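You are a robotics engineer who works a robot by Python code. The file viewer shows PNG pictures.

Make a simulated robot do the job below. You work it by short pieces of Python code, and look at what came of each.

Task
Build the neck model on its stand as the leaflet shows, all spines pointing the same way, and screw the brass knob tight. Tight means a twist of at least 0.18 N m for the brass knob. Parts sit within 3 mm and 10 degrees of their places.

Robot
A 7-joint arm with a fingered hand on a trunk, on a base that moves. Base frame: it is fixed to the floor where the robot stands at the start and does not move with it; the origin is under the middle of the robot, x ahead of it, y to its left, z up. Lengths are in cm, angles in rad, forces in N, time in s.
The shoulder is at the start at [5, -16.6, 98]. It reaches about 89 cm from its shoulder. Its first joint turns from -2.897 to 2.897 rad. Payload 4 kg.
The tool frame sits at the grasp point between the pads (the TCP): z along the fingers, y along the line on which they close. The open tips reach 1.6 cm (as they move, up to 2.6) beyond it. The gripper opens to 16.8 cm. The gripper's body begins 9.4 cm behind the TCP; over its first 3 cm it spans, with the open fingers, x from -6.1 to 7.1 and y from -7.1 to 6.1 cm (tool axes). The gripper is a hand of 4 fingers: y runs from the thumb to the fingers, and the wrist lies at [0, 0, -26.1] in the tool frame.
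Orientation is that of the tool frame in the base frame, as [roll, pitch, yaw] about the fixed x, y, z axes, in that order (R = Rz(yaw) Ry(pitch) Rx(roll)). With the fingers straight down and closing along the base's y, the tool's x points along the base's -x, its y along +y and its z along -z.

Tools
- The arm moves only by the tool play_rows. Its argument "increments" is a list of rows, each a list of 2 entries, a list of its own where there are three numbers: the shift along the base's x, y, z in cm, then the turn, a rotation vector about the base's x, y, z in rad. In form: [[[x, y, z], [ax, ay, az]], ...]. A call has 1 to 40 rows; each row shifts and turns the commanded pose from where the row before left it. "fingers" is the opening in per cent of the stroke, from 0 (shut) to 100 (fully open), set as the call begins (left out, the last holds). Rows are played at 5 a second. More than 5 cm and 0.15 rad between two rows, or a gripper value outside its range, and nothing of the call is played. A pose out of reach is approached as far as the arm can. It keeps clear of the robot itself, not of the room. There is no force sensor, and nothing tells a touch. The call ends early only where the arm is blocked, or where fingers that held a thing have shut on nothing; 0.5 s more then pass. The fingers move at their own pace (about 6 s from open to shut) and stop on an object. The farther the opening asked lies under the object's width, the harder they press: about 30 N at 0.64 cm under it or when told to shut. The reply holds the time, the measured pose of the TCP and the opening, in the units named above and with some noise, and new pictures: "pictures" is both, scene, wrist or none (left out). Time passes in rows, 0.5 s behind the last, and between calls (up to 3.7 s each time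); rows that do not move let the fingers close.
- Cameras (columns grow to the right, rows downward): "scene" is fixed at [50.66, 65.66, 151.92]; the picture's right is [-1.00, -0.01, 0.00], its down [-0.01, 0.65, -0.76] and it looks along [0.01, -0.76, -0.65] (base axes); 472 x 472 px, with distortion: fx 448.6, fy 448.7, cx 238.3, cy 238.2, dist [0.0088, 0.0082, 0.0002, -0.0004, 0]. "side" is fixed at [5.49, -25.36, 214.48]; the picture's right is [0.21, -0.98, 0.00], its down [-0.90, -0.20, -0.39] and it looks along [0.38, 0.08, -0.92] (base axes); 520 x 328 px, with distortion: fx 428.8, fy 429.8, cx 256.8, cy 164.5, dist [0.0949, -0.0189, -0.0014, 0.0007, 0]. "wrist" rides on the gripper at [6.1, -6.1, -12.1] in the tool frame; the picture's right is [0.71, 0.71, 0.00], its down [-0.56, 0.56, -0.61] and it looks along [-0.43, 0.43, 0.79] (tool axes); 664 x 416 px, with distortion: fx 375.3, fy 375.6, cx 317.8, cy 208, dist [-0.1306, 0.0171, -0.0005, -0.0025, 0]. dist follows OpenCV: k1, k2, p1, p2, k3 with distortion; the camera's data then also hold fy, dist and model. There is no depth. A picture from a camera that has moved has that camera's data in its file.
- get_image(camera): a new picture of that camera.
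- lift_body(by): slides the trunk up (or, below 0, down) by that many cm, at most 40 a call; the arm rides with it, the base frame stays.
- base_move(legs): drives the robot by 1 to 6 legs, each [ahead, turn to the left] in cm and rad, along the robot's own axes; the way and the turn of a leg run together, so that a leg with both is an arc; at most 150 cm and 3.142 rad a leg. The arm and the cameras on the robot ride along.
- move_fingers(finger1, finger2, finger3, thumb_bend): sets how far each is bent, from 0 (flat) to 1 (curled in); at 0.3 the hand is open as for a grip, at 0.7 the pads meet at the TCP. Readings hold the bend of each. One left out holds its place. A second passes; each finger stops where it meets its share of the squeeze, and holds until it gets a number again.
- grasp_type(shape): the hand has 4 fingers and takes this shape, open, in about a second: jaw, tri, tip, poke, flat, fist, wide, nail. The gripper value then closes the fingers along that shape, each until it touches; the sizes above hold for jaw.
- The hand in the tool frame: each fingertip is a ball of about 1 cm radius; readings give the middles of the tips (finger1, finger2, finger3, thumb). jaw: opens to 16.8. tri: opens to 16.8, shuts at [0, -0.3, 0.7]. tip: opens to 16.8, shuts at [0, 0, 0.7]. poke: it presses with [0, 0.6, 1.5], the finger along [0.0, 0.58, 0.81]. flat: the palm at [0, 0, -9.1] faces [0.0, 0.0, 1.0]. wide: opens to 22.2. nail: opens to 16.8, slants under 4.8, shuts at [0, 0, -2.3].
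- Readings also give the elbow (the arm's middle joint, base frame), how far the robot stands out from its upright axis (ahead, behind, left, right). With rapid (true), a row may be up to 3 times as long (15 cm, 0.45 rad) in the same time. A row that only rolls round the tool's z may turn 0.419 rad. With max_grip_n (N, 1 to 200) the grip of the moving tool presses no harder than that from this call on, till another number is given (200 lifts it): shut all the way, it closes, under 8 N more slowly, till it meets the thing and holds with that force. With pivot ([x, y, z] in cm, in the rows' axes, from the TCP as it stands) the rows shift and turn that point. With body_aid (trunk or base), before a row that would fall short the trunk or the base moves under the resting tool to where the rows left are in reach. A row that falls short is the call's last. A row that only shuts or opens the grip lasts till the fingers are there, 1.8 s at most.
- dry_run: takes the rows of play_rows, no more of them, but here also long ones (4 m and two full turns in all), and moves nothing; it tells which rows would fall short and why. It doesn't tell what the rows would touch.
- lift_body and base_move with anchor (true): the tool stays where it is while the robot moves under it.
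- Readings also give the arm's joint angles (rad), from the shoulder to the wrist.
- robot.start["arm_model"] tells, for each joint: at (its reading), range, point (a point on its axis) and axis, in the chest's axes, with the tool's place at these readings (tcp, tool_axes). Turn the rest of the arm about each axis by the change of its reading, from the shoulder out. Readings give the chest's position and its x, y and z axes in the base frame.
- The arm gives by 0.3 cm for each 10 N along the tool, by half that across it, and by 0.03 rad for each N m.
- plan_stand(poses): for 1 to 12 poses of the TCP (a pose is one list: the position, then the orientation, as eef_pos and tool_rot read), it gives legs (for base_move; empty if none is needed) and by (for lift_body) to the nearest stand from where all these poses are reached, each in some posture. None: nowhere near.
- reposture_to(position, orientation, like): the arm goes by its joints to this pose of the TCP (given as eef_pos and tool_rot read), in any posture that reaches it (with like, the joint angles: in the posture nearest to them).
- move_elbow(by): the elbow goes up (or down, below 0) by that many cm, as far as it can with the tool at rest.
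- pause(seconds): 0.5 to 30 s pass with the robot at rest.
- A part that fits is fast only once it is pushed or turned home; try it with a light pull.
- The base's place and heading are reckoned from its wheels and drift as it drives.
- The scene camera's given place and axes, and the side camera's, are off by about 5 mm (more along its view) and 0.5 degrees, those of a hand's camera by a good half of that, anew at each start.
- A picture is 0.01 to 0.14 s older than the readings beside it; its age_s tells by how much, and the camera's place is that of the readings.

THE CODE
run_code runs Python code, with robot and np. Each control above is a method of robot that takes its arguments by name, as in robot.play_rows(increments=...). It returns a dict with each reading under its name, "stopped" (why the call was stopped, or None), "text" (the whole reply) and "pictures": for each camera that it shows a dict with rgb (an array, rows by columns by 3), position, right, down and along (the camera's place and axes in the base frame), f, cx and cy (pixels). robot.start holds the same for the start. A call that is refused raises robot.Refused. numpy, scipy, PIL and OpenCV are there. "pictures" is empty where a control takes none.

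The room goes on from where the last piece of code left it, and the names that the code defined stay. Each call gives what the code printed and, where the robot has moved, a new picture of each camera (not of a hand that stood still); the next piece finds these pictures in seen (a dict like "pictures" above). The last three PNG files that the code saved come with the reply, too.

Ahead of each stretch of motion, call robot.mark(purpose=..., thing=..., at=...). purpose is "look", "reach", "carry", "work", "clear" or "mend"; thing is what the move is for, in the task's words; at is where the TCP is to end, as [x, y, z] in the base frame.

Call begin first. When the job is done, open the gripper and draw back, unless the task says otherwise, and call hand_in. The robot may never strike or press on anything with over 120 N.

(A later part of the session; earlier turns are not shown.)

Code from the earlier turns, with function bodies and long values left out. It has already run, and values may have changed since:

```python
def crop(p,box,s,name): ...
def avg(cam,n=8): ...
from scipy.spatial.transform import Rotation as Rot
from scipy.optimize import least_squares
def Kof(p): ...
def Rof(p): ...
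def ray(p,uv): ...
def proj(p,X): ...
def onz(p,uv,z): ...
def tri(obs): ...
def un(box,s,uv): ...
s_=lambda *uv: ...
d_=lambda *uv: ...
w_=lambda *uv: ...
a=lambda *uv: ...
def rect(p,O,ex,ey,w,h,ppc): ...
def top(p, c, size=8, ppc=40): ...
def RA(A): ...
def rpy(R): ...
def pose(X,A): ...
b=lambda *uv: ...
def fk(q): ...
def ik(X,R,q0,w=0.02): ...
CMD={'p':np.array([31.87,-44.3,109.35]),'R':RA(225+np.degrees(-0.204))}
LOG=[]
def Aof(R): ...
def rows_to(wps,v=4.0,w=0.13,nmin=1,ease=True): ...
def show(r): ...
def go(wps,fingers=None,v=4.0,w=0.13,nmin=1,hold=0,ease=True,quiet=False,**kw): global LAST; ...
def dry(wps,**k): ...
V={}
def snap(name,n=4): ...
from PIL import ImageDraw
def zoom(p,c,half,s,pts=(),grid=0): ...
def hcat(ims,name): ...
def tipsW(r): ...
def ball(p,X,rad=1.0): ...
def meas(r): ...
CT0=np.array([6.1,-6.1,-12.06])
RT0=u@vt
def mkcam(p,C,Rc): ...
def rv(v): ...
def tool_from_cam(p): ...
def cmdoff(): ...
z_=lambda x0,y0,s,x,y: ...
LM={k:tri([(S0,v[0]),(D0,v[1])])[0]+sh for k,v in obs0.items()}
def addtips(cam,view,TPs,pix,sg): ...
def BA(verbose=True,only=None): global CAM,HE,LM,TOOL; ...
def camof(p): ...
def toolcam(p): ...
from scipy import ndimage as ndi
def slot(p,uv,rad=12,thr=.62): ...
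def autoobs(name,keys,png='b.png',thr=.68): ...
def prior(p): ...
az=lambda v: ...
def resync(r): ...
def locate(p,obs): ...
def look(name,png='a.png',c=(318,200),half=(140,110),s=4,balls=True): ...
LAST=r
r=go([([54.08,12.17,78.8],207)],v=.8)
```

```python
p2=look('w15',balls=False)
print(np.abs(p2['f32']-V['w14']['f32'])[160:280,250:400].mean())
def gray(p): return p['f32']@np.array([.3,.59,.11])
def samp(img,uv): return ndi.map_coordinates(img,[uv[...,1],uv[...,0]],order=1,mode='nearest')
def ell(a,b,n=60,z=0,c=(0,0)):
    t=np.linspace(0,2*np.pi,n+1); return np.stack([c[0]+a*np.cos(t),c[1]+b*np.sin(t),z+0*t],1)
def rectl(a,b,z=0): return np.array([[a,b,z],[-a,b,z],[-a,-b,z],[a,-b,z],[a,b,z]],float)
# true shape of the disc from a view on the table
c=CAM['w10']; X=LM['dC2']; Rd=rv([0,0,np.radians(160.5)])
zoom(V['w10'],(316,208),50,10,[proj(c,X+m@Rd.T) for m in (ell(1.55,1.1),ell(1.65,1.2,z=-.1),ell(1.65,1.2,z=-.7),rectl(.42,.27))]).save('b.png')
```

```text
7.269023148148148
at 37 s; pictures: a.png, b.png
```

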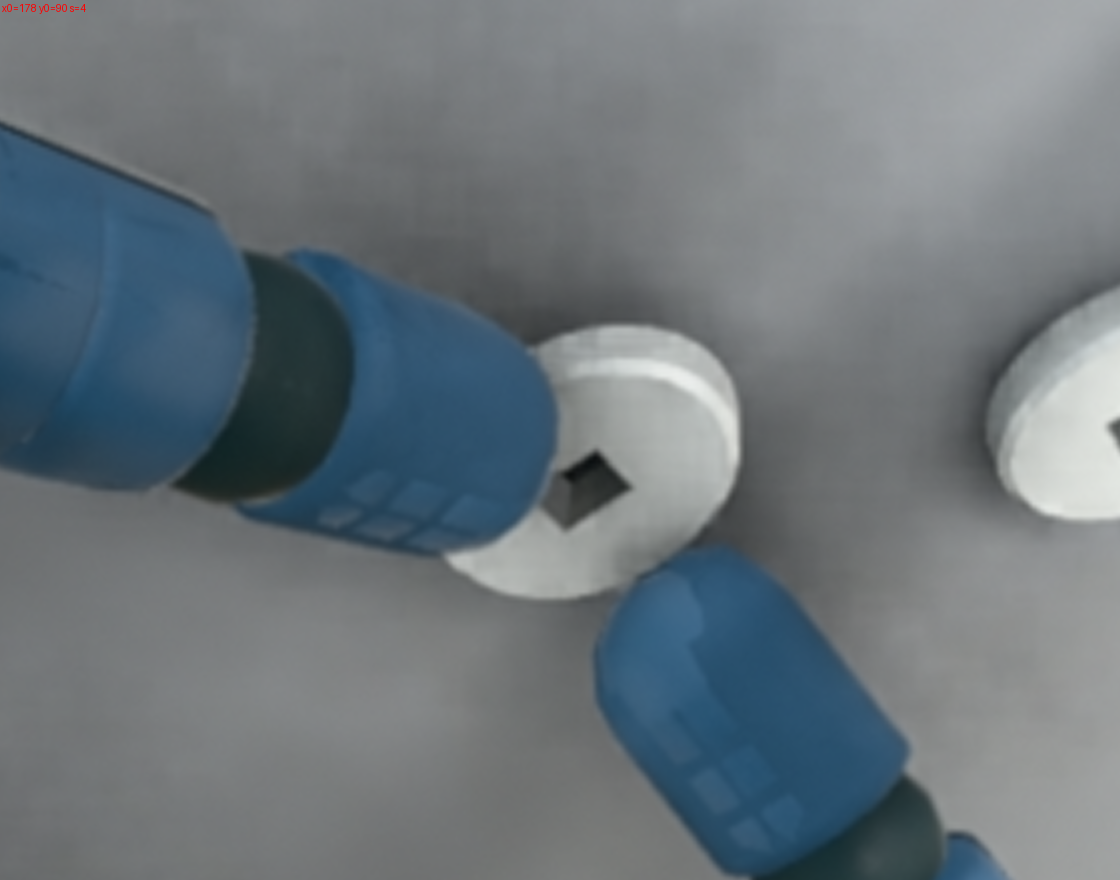

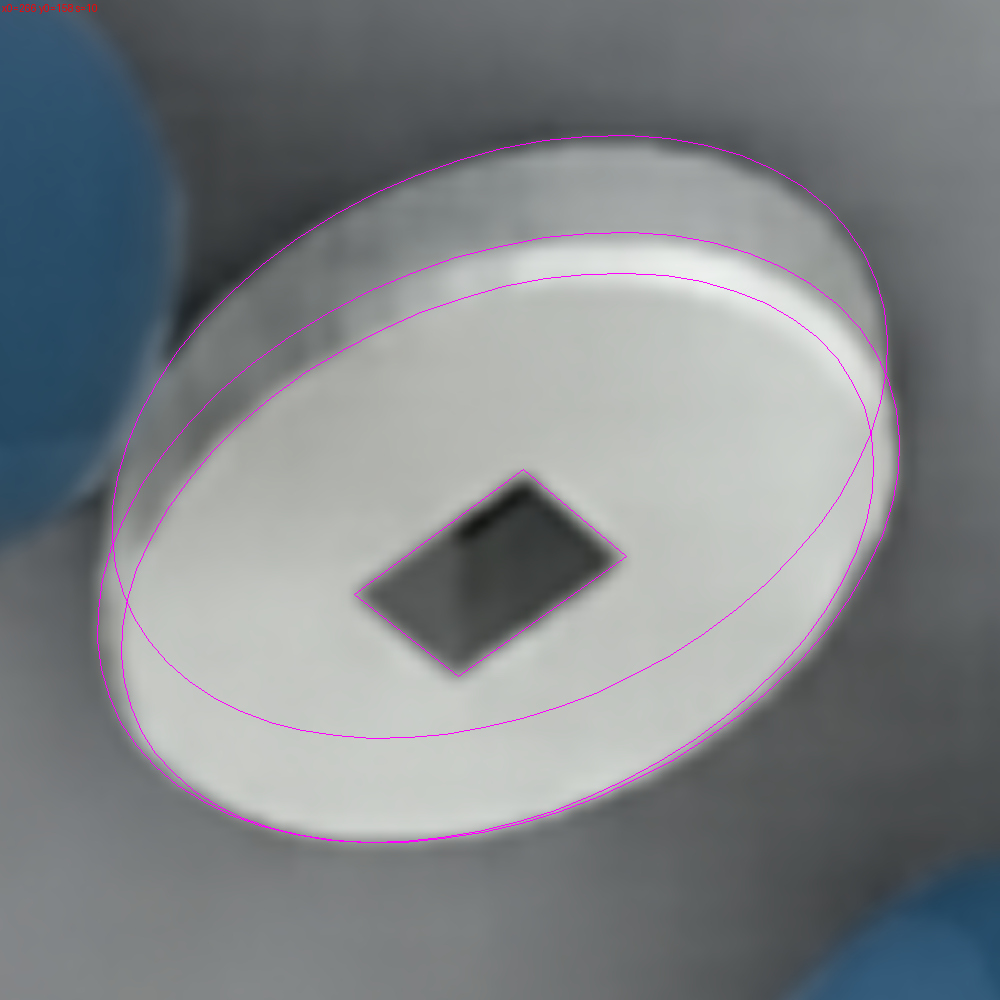

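```python
def fingermask(p):
    f=p['f32']; m=(f[...,2]>1.25*f[...,0])&(f[...,2]-f[...,0]>18)&(f[...,1]>f[...,0]*1.1); return ndi.binary_dilation(m,iterations=2).astype(float)
SA,SB=.42,.27
def slot_pts(C,th,bottom=True):
    """edge points and tangents of the slot seen from C (part frame, top at z=0)"""
    P=[];T=[]; Q=rectl(SA,SB)
    for i in range(4):
        a,b=Q[i],Q[i+1]; n=int(np.linalg.norm(b-a)/.06)
        for s in np.linspace(.15,.85,n):
            X=a+(b-a)*s; P.append(X);T.append((b-a)/np.linalg.norm(b-a))
            if bottom:
                Y=X-[0,0,th]; Z=Y+(C-Y)*th/(C[2]+th)
                if abs(Z[0])<SA-.07 and abs(Z[1])<SB-.07: P.append(Y);T.append(T[-1])
    return P,T
def disc_model(C,a=1.65,b=1.2,ch=.12,th=.8):
    P,T=slot_pts(C,th)
    for t in np.linspace(0,2*np.pi,100,endpoint=False):
        tan=np.array([-a*np.sin(t),b*np.cos(t),0]);tan/=np.linalg.norm(tan);n=np.array([tan[1],-tan[0],0])
        E=np.array([a*np.cos(t),b*np.sin(t),0]); v=C-E
        if v@n>0: P.append(E-[0,0,th-ch]);T.append(tan)
        elif v@(n+[0,0,1])>0: P.append(E-[0,0,ch]);T.append(tan)
        else: P.append(E-n*ch);T.append(tan)
    return np.array(P),np.array(T)
def edgefit(p,cam,model,X0,Rm0,sig=(1,1,1,.3,.3,.3),png=None,rads=(6,4,3,2,2),mask=None,img=None,half=55,s=9):
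    g=p['f32'] if img is None else img; m=fingermask(p) if mask is None else mask; x=np.zeros(6); sig=np.array(sig,float)
    for rad in rads:
        X=X0+x[:3];Rm=rv(x[3:])@Rm0
        P,T=model(Rm.T@(cam['position']-X)); U=proj(cam,X+P@Rm.T); d=proj(cam,X+(P+.01*T)@Rm.T)-U; d/=np.linalg.norm(d,axis=1)[:,None]; N=np.c_[d[:,1],-d[:,0]]
        ss=np.arange(-rad,rad+.01,.1); Q=U[:,None]+N[:,None]*ss[None,:,None]
        G=0
        for k in range(3):
            gk=np.log(g[...,k]+60) if False else g[...,k]
            G=G+sum(samp(gk,Q+N[:,None]*.7+d[:,None]*o)-samp(gk,Q-N[:,None]*.7+d[:,None]*o) for o in(-.7,0,.7))**2
        G=ndi.gaussian_filter1d(np.sqrt(G)/3,3,axis=1,mode='nearest'); j=(G*np.exp(-(ss/rad)**2*.5)).argmax(1)
        for _ in range(8): j=np.clip(j+np.sign(G[np.arange(len(j)),np.minimum(j+1,len(ss)-1)]-G[np.arange(len(j)),np.maximum(j-1,0)]).astype(int),0,len(ss)-1)
        E=Q[np.arange(len(j)),j]; ok=(G[np.arange(len(j)),j]>10)&(j>0)&(j<len(ss)-1)&(samp(m,E)<.1)&(samp(m,U)<.1)
        f=lambda x: np.r_[((proj(cam,X0+x[:3]+P[ok]@(rv(x[3:])@Rm0).T)-E[ok])*N[ok]).sum(1)/.3,x/sig]
        so=least_squares(f,x,loss='cauchy',f_scale=max(1.2,rad/2)); x=so.x
    X=X0+x[:3];Rm=rv(x[3:])@Rm0; sd=np.sqrt(np.diag(np.linalg.inv(so.jac.T@so.jac)))
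    if png:
        im=zoom(p,proj(cam,X+P.mean(0)@Rm.T),half,s); c0=np.round(proj(cam,X+P.mean(0)@Rm.T))-half; dr=ImageDraw.Draw(im)
        for u,o in zip((proj(cam,X+P@Rm.T)-c0)*s,ok): dr.ellipse([u[0]-1.5,u[1]-1.5,u[0]+1.5,u[1]+1.5],fill=(255,0,255) if o else (0,255,255))
        im.save(png)
    return X,Rm,dict(n=int(ok.sum()),med=round(float(np.median(np.abs(so.fun[:-6]))*.3),2),sd=sd.round(3))
def desc(X,Rm): return 'X %s az %.1f normal %s'%(X,az(Rm[:,0]),Rm[:2,2])
for v in ('w8','w9','w10'):
    X,Rm,i=edgefit(V[v],CAM[v],disc_model,LM['dC2'],Rd); print(v,desc(X,Rm),i)
p=V['w15'];c=camof(p)
X,Rm,i=edgefit(p,c,disc_model,onz(c,(323,212),79.8),rv([.1,0,0])@Rd,png='a.png'); print(desc(X,Rm),i)
t,R=prior(p); print('in tool',R.T@(X-t),R.T@Rm[:,2])
for k in (1,3): print('tip in disc frame',Rm.T@(t+R@np.array(LAST['fingertips'][k])-X))
p=V['w13'];c=camof(p)
X,Rm,i=edgefit(p,c,disc_model,onz(c,(320,220),78.85),Rd); print(desc(X,Rm),i);t,R=prior(p)
for k in (1,3): print('tip in disc frame',Rm.T@(t+R@np.array(p['r']['fingertips'][k])-X))
```

```text
w8 X [54.223 12.126 78.71 ] az 159.6 normal [0.013 0.013] {'n': 151, 'med': 0.1, 'sd': array([0.013, 0.005, 0.022, 0.007, 0.005, 0.005])}
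w9 X [54.193 12.191 78.745] az 160.6 normal [ 0.026 -0.006] {'n': 152, 'med': 0.1, 'sd': array([0.012, 0.007, 0.025, 0.006, 0.007, 0.007])}
w10 X [54.175 12.174 78.796] az 161.6 normal [ 0.011 -0.027] {'n': 139, 'med': 0.1, 'sd': array([0.014, 0.008, 0.021, 0.005, 0.005, 0.007])}
X [54.213 12.484 79.734] az 159.3 normal [-0.022 -0.108] {'n': 106, 'med': 0.1, 'sd': array([0.013, 0.009, 0.021, 0.007, 0.006, 0.009])}
in tool [-0.019  0.382 -0.87 ] [-0.009 -0.105 -0.994]
tip in disc frame [ 0.099 -1.737  0.872]
tip in disc frame [-0.053  1.508  0.873]
X [54.205 12.362 78.708] az 161.0 normal [ 0.005 -0.025] {'n': 119, 'med': 0.1, 'sd': array([0.015, 0.009, 0.022, 0.006, 0.005, 0.007])}
tip in disc frame [ 0.022 -1.695  0.953]
tip in disc frame [-0.068  1.789  0.748]
at 37 s; pictures: a.png
```

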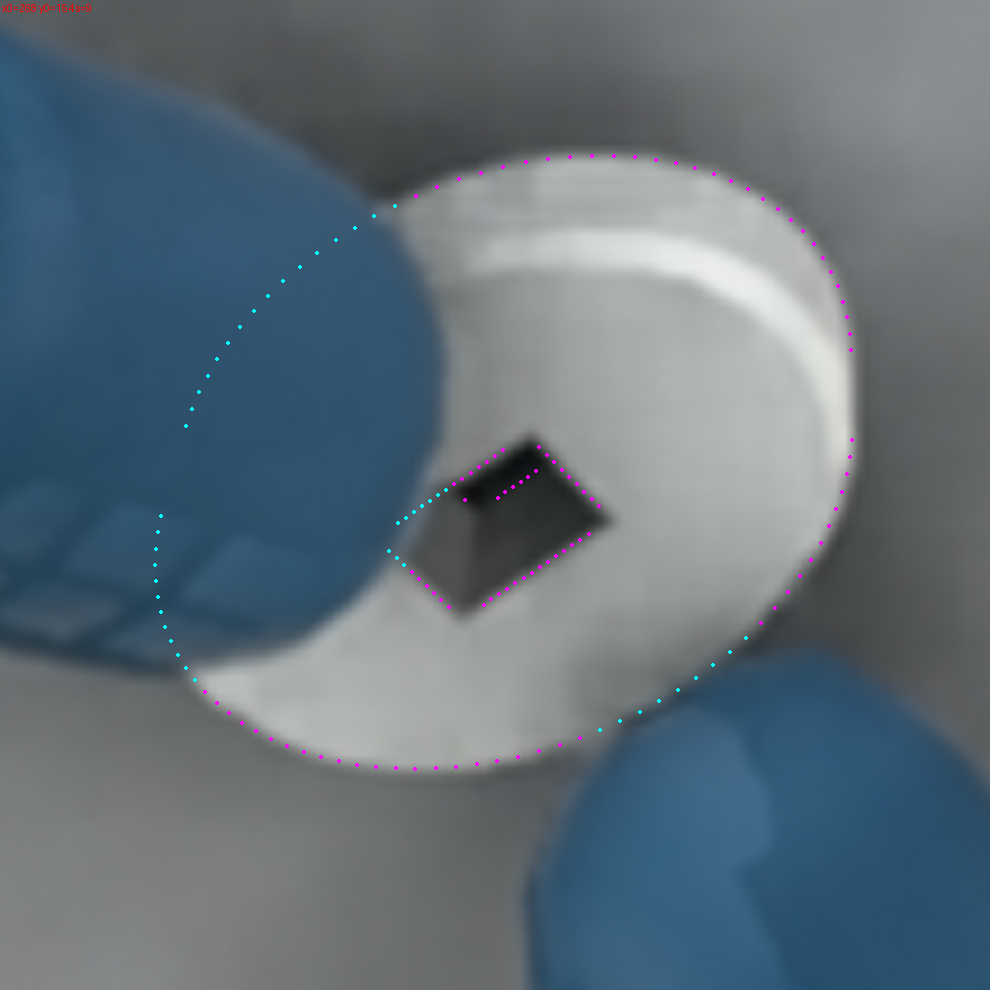

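```python
robot.mark(purpose='carry',thing='first white disc',at=[70,-2.8,89])
def inhand(p,model,H0,png='a.png',**k):
    X,Rm,i=edgefit(p,toolcam(p),model,H0[0],H0[1],png=png,**k); print('in tool',X,'axis',Rm[:,0],'normal',Rm[:,2],i['n'],i['med']); return X,Rm
t,R=prior(V['w15']); H=inhand(V['w15'],disc_model,(np.array([-.02,.38,-.87]),R.T@rv([.1,0,0])@Rd),png=None)
r=go([([54.3,12.0,82],207)],v=.9)
p=snap('w16'); H=inhand(p,disc_model,H)
def camat(X,A,tilt=(0,0,0)):
    R=rv(tilt)@RA(A); return mkcam(p,np.array(X)+R@(CT0+HE[:3]),RT0@rv(HE[3:]).T@R.T)
pts=[]
for X in ([62,4,99],[64,2,100],[65,-1,100],[67,-2,100],[70,-2.8,100]):
    c=camat(X,216,[-.1,0,0]); pts.append(proj(c,np.array([LM['tip'],LM['rodbase']]))); print(X,pts[-1].ravel())
zoom(p,(332,208),(332,208),2,pts).save('b.png')
```

```text
in tool [-0.021  0.384 -0.867] axis [ 0.999  0.045 -0.014] normal [-0.009 -0.105 -0.994] 106 0.1
t 39.1 stop None pos [54.29, 12.16, 82.05] err [-0.01  0.16  0.05] rerr [ 0.005  0.001 -0.   ] A 207.0 w 11.22
  q [0.007, -1.22, 0.44, 2.018, -0.003, 0.679, -0.248] chestz 105.78 tips [[12.71, 0.02, -1.57], [-0.03, 1.7, -1.62], [-12.82, 0.04, -1.6], [0.01, -1.03, -1.6]] bend [0.0, 0.72, 0.0, 0.6]
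in tool [ 2.276 -1.731 -3.68 ] axis [ 0.534  0.239 -0.811] normal [-0.428  0.904 -0.016] 20 0.08
[62, 4, 99] [126.446 203.828 211.298 108.323]
[64, 2, 100] [183.183 188.65  247.584  99.582]
[65, -1, 100] [242.286 207.205 284.699 111.841]
[67, -2, 100] [279.205 192.359 308.756 100.465]
[70, -2.8, 100] [328.756 159.363 339.753  77.18 ]
at 39 s; pictures: scene, wrist, side, a.png, b.png
```

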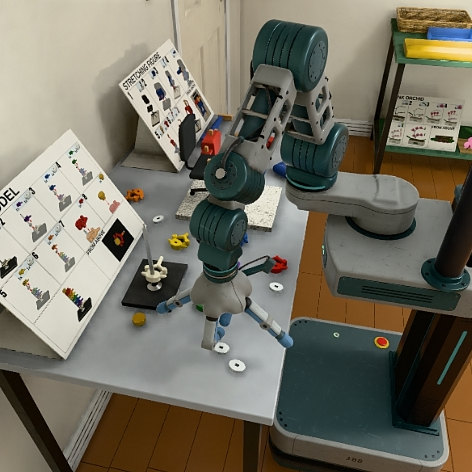

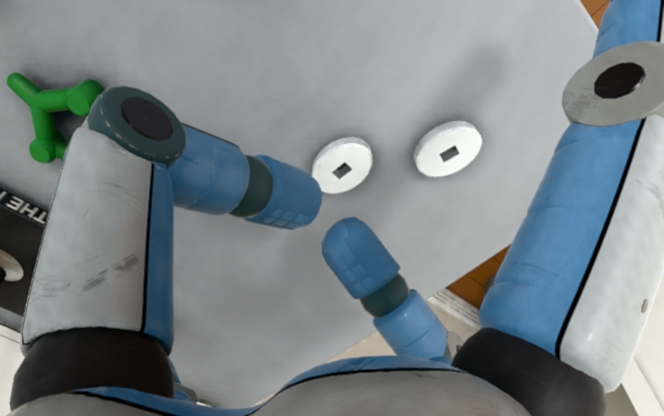

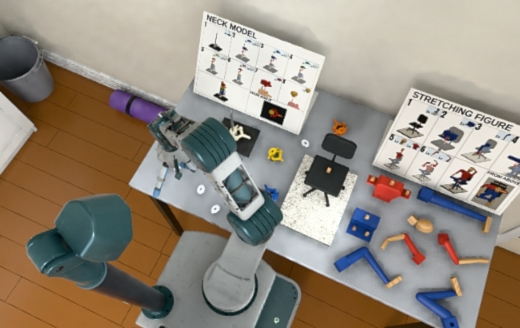

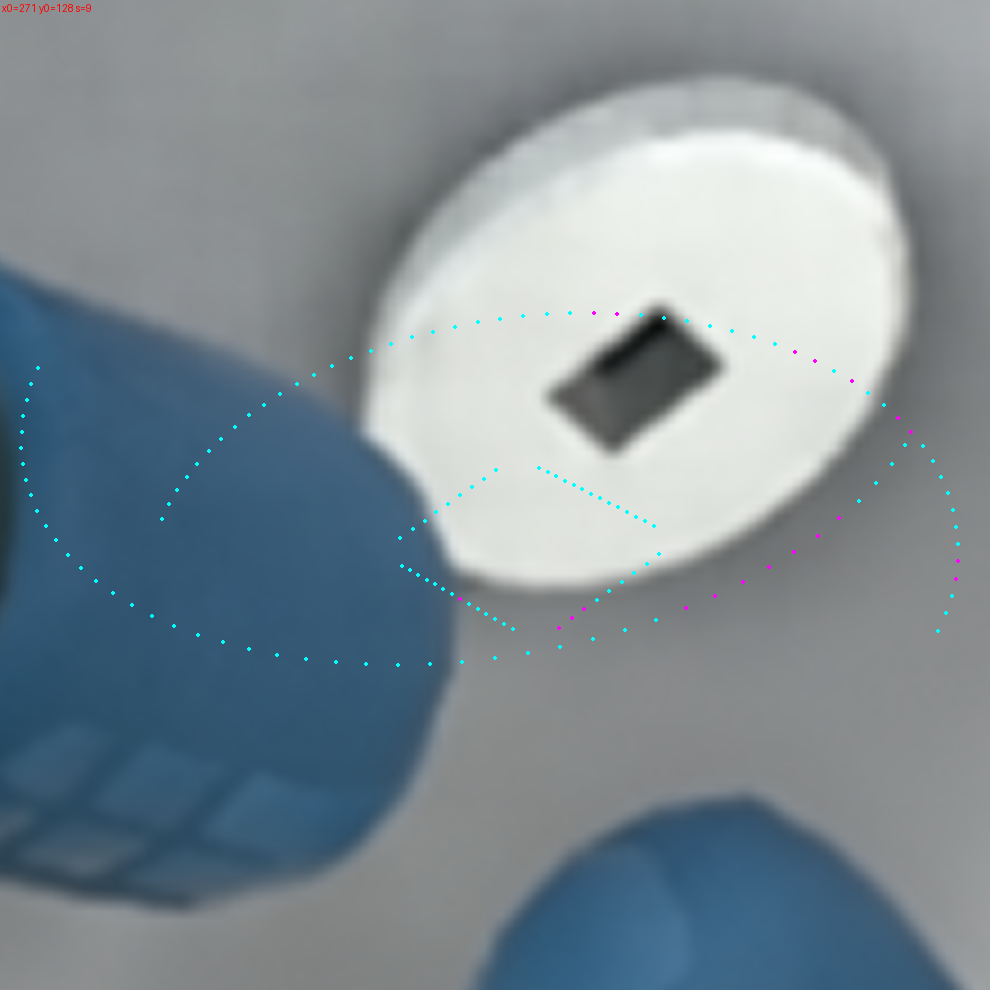

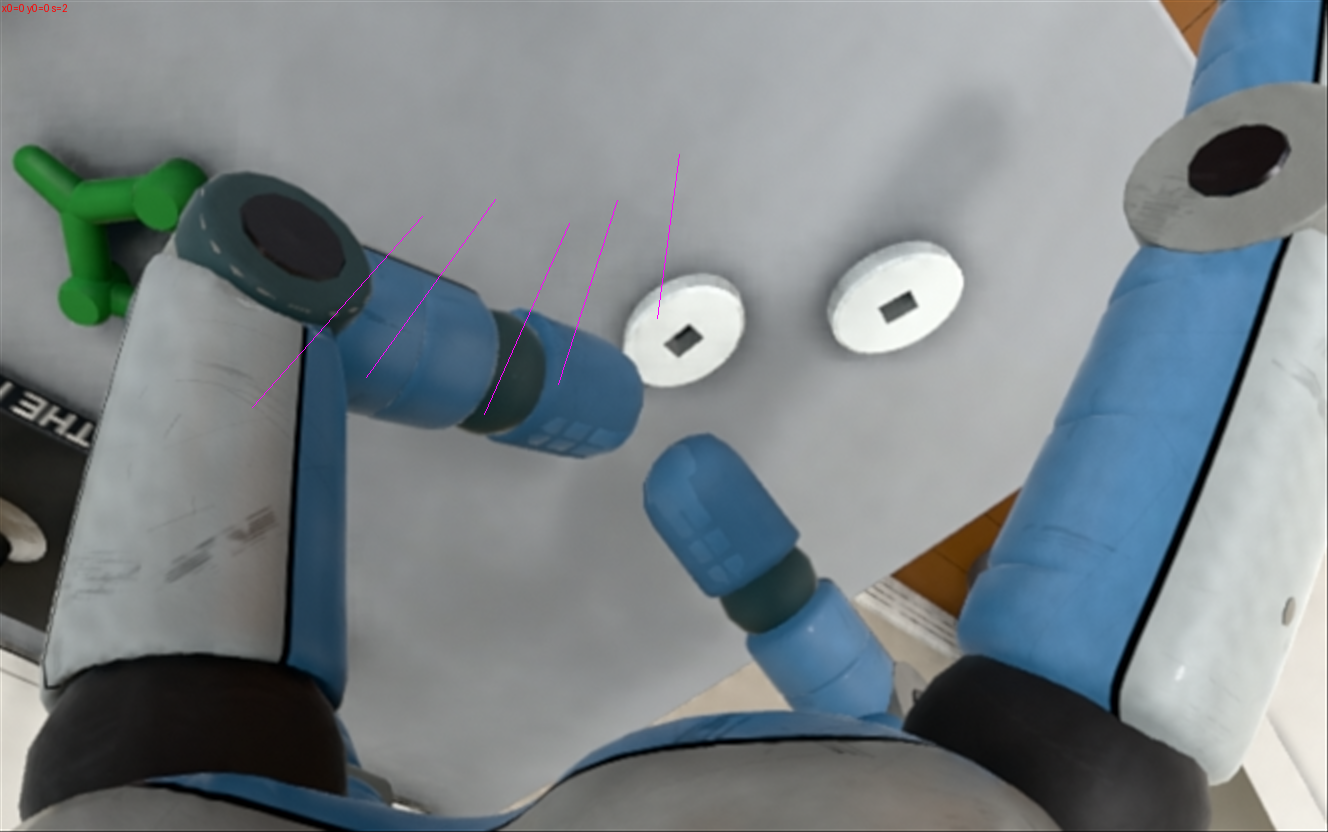

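```python
robot.mark(purpose='mend',thing='first white disc',at=[54.7,13.4,77])
def ontable(p,uv,az0,model=disc_model,z=78.8,png='a.png',**k):
    c=camof(p); X,Rm,i=edgefit(p,c,model,onz(c,uv,z),rv([0,0,np.radians(az0)]),sig=(1,1,.02,.002,.002,.3),png=png,**k); print(desc(X,Rm),i['n'],i['med']); return X,az(Rm[:,0])
p=V['w16']; X,a=ontable(p,slot(p,(342,171),14),160,png=None)
def offs(p): return prior(p)[0]-p['cmd']['p']
o=np.mean([offs(V[v]) for v in ('w9','w14','w16')],0); print(o)
A=a+45
r=go([(np.r_[X[:2]-o[:2],78.3],A)],fingers=20,v=1.2,hold=1,max_grip_n=200)
r=robot.move_fingers(finger1=0,finger3=0); show(r)
r=go([(np.r_[X[:2]-o[:2],76.6],A)],v=.6); LOG[-1][0]['contact']=True
p=look('w17'); p['contact']=True
t,R=prior(p); H=inhand(p,disc_model,(R.T@(X-t),R.T@rv([0,0,np.radians(a)])),png=None)
def tipsin(H): print('tips in part',[H[1].T@(np.array(x)-H[0]) for x in LAST['fingertips']])
tipsin(H)
```

```text
X [54.788 13.676 78.663] az 163.0 normal [ 0.001 -0.001] 131 0.11
[0.027 0.03  0.067]
t 40.8 stop None pos [54.88, 13.65, 78.37] err [0.12 0.   0.07] rerr [0.    0.002 0.003] A 208.1 w 3.37
  q [-0.031, -1.185, 0.574, 1.965, -0.003, 0.604, -0.26] chestz 105.78 tips [[12.43, 0.02, -1.26], [-0.01, 2.6, -2.29], [-12.43, -0.02, -1.3], [-0.04, -2.58, -2.27]] bend [0.05, 0.69, 0.04, 0.45]
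t 41.6 stop None pos [54.88, 13.63, 78.38] err [ 0.12 -0.02  0.08] rerr [ 0.     0.003 -0.   ] A 207.9 w 11.39
  q [-0.031, -1.185, 0.572, 1.965, -0.003, 0.604, -0.26] chestz 105.78 tips [[12.67, -0.02, -1.46], [-0.01, 2.6, -2.29], [-12.63, -0.04, -1.49], [-0.04, -2.58, -2.27]] bend [0.0, 0.69, 0.0, 0.45]
t 42.9 stop None pos [54.96, 13.7, 77.13] err [0.2  0.05 0.53] rerr [ 0.001 -0.014  0.001] A 208.0 w 11.64
  q [-0.037, -1.189, 0.609, 1.967, 0.012, 0.56, -0.258] chestz 105.79 tips [[12.79, -0.04, -1.79], [-0.01, 2.6, -2.29], [-12.63, -0.04, -1.49], [-0.04, -2.58, -2.27]] bend [0.0, 0.69, 0.02, 0.45]
in tool [ 0.175 -0.162 -1.696] axis [ 1.    -0.003 -0.029] normal [-0.029 -0.022 -0.999] 136 0.1
tips in part [array([12.611, -0.158, -0.28 ]), array([-0.177, -2.774,  0.537]), array([-12.806,  -0.084,   0.168]), array([-0.19 ,  2.405,  0.634])]
at 43 s; pictures: scene, wrist, side, a.png
```

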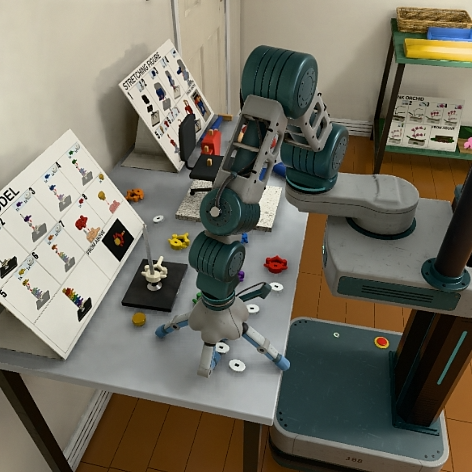

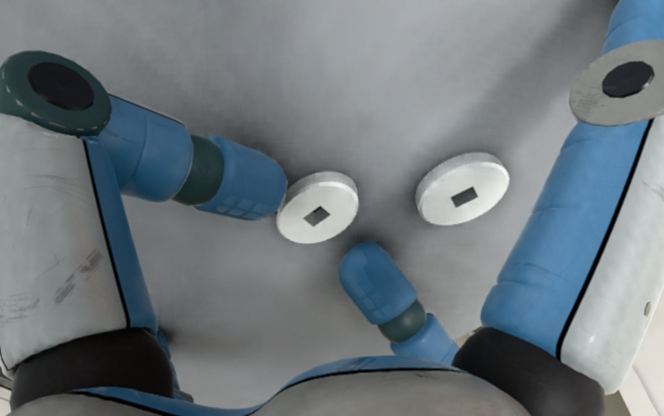

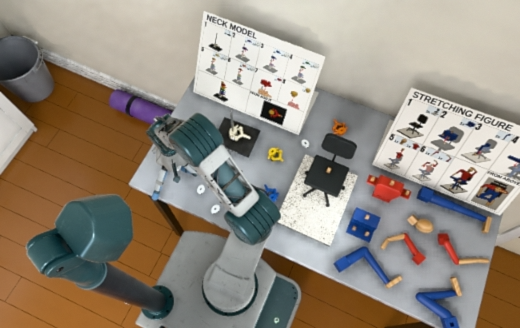

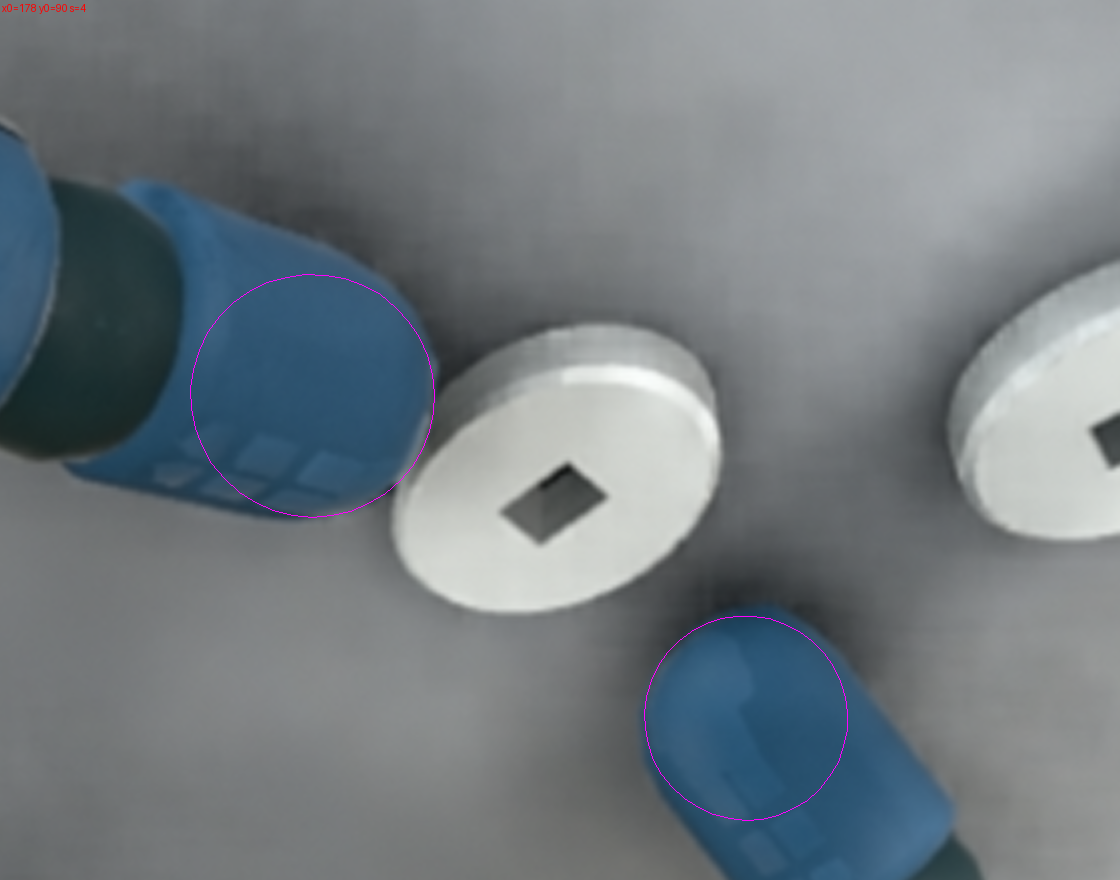

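```python
r=go([(CMD['p']+[-.15,-.03,-.05],CMD['A'])],fingers=0,hold=5,max_grip_n=5); LOG[-1][0]['contact']=True
p=look('w18'); p['contact']=True
H=inhand(p,disc_model,H,png=None); tipsin(H)
```

```text
t 44.7 stop None pos [54.8, 13.77, 77.08] err [0.19 0.15 0.53] rerr [ 0.002 -0.009  0.003] A 208.1 w 1.78
  q [-0.038, -1.192, 0.607, 1.972, 0.009, 0.557, -0.255] chestz 105.96 tips [[12.81, -0.05, -1.62], [-0.01, 1.75, -2.51], [-12.74, -0.06, -1.55], [0.07, -1.59, -2.41]] bend [0.0, 0.74, 0.0, 0.52]
in tool [-0.215  0.037 -1.694] axis [ 1.    -0.009 -0.018] normal [-0.019 -0.022 -1.   ] 103 0.16
tips in part [array([13.022, -0.019, -0.314]), array([ 0.206, -1.732,  0.775]), array([-12.524,   0.203,   0.09 ]), array([0.313, 1.609, 0.745])]
at 45 s; pictures: scene, wrist, side, a.png
```

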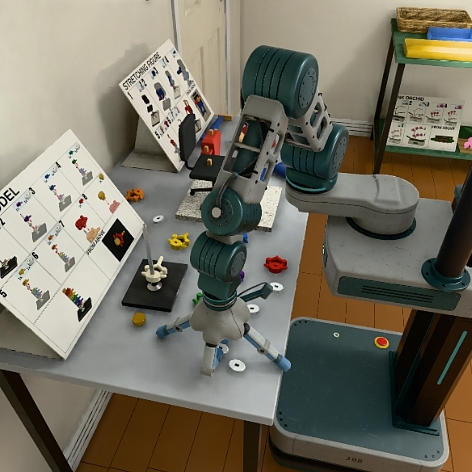

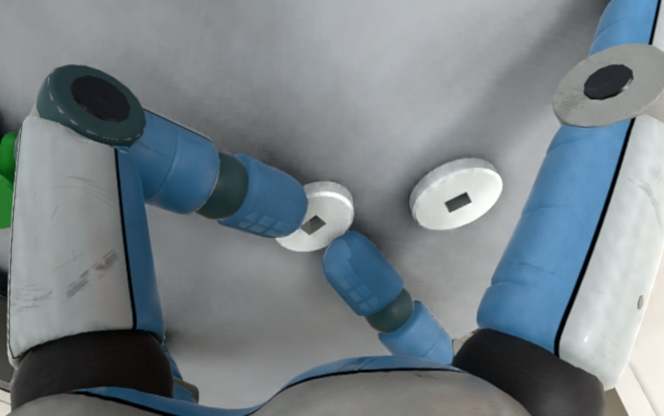

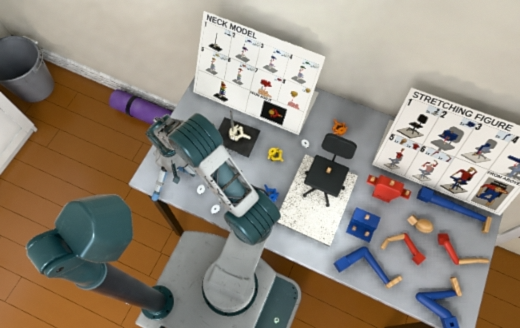

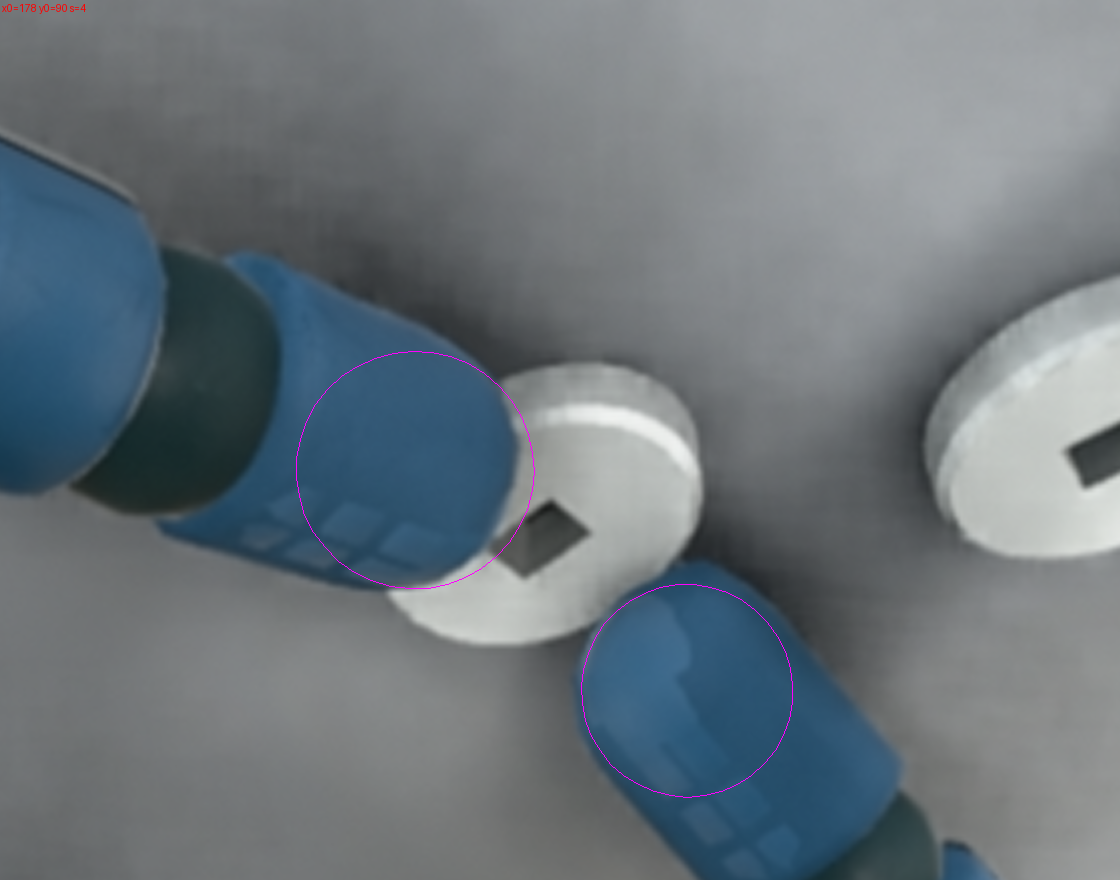

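```python
robot.mark(purpose='carry',thing='first white disc',at=[70,-2.5,88])
r=go([(np.r_[CMD['p'][:2],78.6],CMD['A'])],v=.6)
p=look('w19')
H=inhand(p,disc_model,H,png=None); tipsin(H)
```

```text
t 46.4 stop None pos [54.6, 13.59, 78.77] err [-0.01 -0.03  0.17] rerr [0.001 0.004 0.001] A 208.0 w 1.5
  q [-0.033, -1.187, 0.56, 1.974, -0.003, 0.609, -0.257] chestz 105.95 tips [[10.99, 0.03, -0.19], [-0.03, 1.7, -2.34], [-11.14, 0.03, -0.25], [0.0, -1.71, -2.33]] bend [0.17, 0.74, 0.16, 0.53]
in tool [-0.214  0.027 -1.539] axis [1.    0.001 0.006] normal [ 0.006 -0.027 -1.   ] 100 0.09
tips in part [array([11.211,  0.038, -1.284]), array([ 0.18 , -1.694,  0.757]), array([-10.919,   0.027,  -1.352]), array([0.208, 1.715, 0.838])]
at 46 s; pictures: scene, wrist, side, a.png
```

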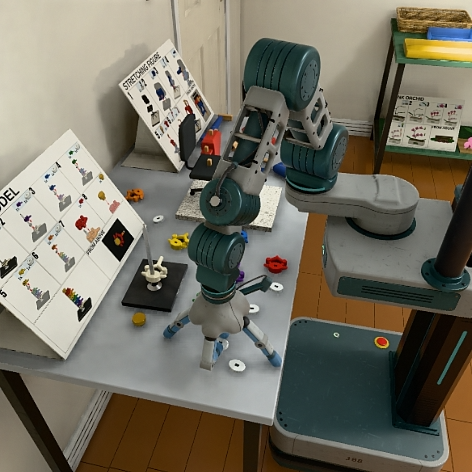

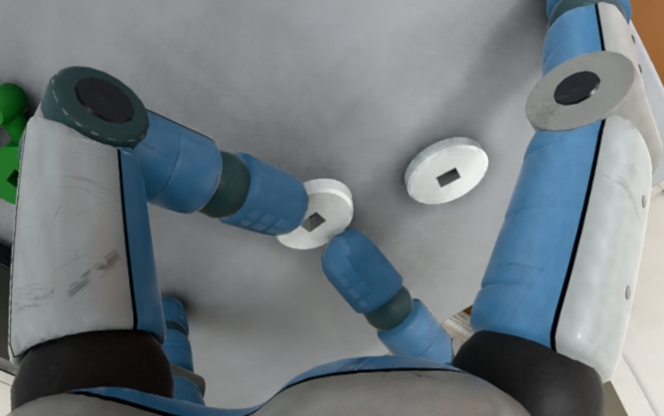

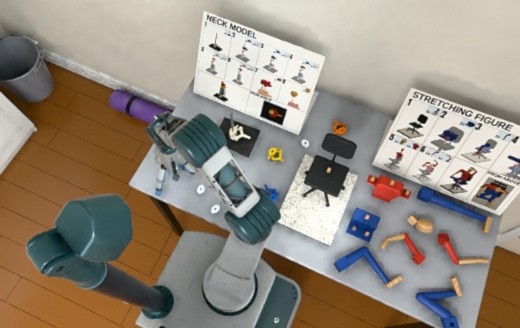

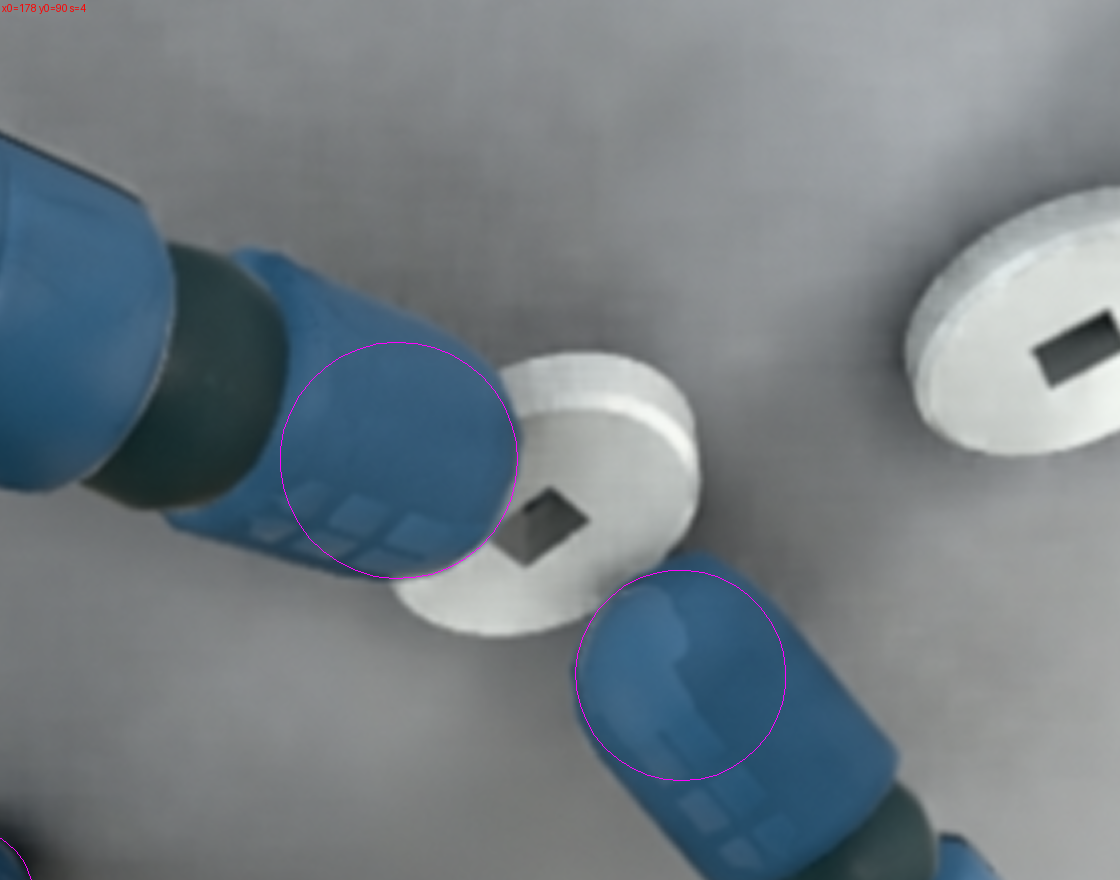

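```python
r=go([([54.7,13.4,82],209)],v=.9)
p=look('w20')
H=inhand(p,disc_model,H,png=None); tipsin(H)
for v in ('w18','w19','w20'): print(slot(V[v],(313,222),16,.68))
```

```text
t 47.9 stop None pos [54.66, 13.46, 82.09] err [-0.04  0.06  0.09] rerr [0.001 0.002 0.001] A 209.0 w 1.5
  q [-0.03, -1.187, 0.464, 1.977, -0.003, 0.698, -0.278] chestz 105.95 tips [[11.56, 0.0, -0.59], [-0.03, 1.7, -2.34], [-11.18, -0.03, -0.3], [0.0, -1.71, -2.33]] bend [0.11, 0.74, 0.16, 0.53]
in tool [-0.219  0.051 -1.521] axis [ 1.    -0.006  0.007] normal [ 0.007 -0.008 -1.   ] 104 0.1
tips in part [array([11.785, -0.012, -0.851]), array([ 0.173, -1.657,  0.807]), array([-10.952,   0.156,  -1.295]), array([0.224, 1.753, 0.824])]
None
None
None
at 48 s; pictures: scene, wrist, side, a.png
```

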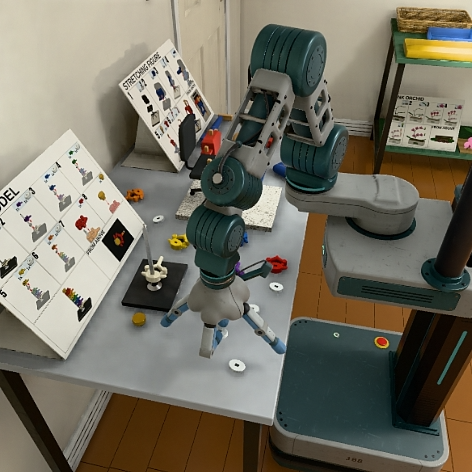

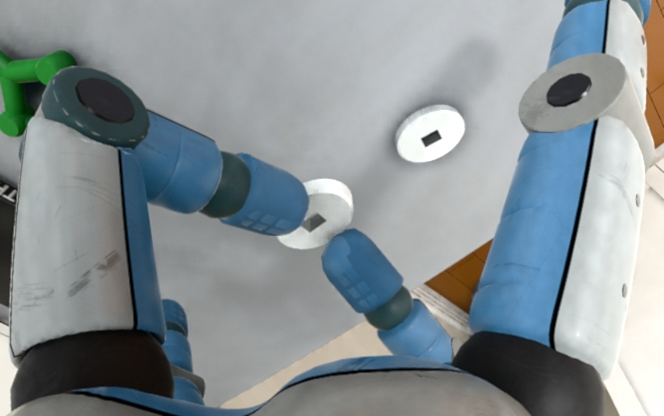

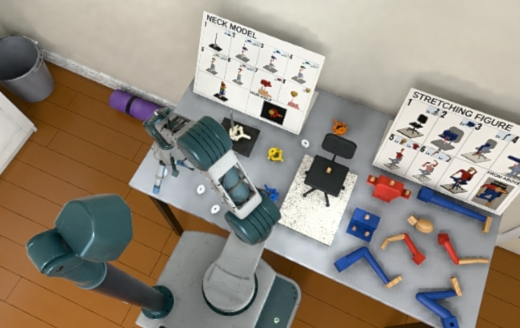

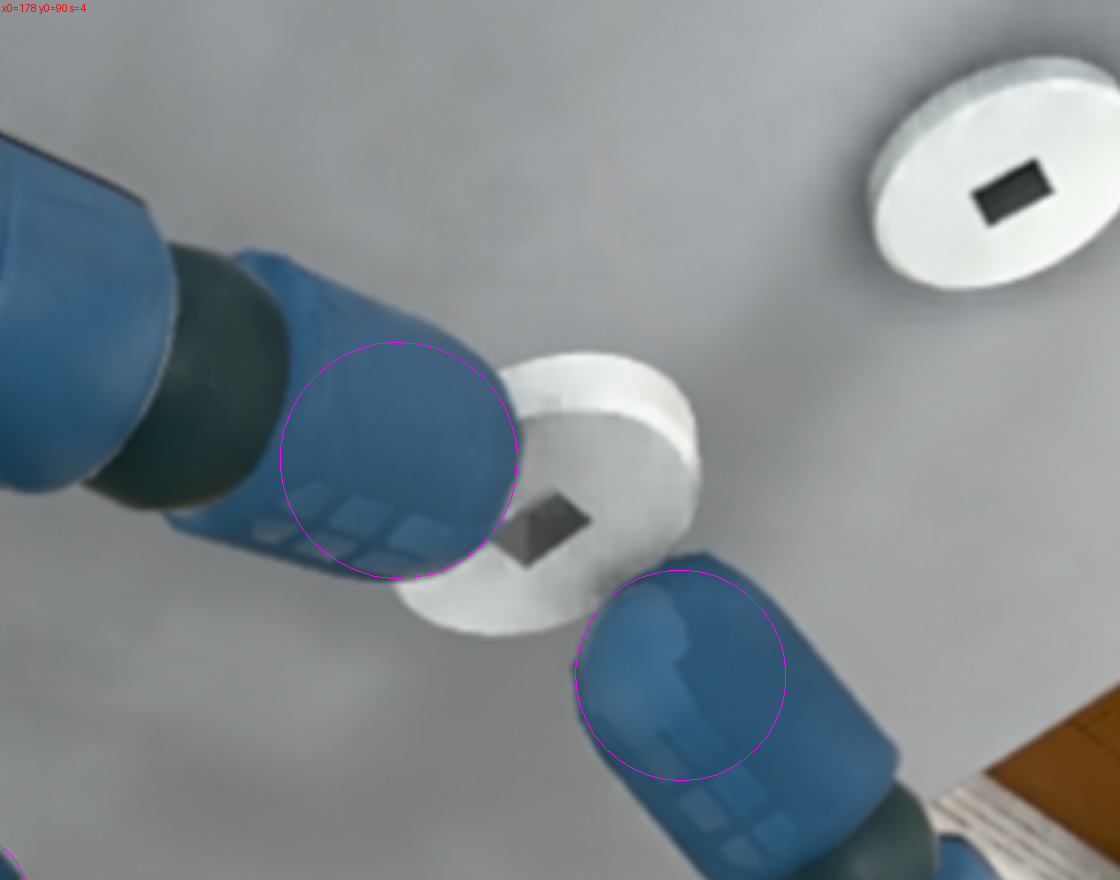

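```python
AZ=170.3
def handpose(H,X,azm=None):
    """tool pose that puts the held part's top centre at X, level, long axis along the rod's"""
    Rp=rv([0,0,np.radians(AZ if azm is None else azm)]); R=Rp@H[1].T; t=np.array(X)-R@H[0]
    A=Aof(R); A+=360*round((CMD['A']-A)/360); return t,A,Rot.from_matrix(R@RA(A).T).as_rotvec()
t,A,tl=handpose(H,LM['tip']+[0,0,3.8]); print(t,A,tl)
r=go([([57,11,94],211),([63,4.5,t[2]],213),(t,A,tl*0)],v=3.5)
p=look('w21',c=(318,150),half=(120,120),s=5,balls=False); S=avg('scene',6)
H=inhand(p,disc_model,H,png=None)
c=camof(p); zoom(p,(318,110),(60,70),9,[proj(c,LM['tip']),proj(c,LM['rodbase'])]).save('b.png')
zoom(S,(144,222),(35,35),14).save('c.png')
```

```text
[69.723 -2.488 99.129] 214.960103959448 [-0.007  0.008  0.   ]
t 50.8 stop None pos [69.83, -2.49, 99.23] err [ 0.11 -0.    0.1 ] rerr [ 0.002 -0.001 -0.004] A 214.7 w 1.53
  q [0.208, -0.894, 0.307, 1.548, -0.009, 1.285, -0.901] chestz 105.97 tips [[10.53, -0.02, 0.09], [-0.03, 1.7, -2.34], [-10.5, -0.01, 0.09], [-0.01, -1.68, -2.4]] bend [0.21, 0.74, 0.22, 0.53]
in tool [-0.201  0.058 -1.566] axis [1.    0.01  0.017] normal [ 0.017  0.024 -1.   ] 99 0.1
at 51 s; pictures: scene, wrist, side, a.png, b.png, c.png
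```

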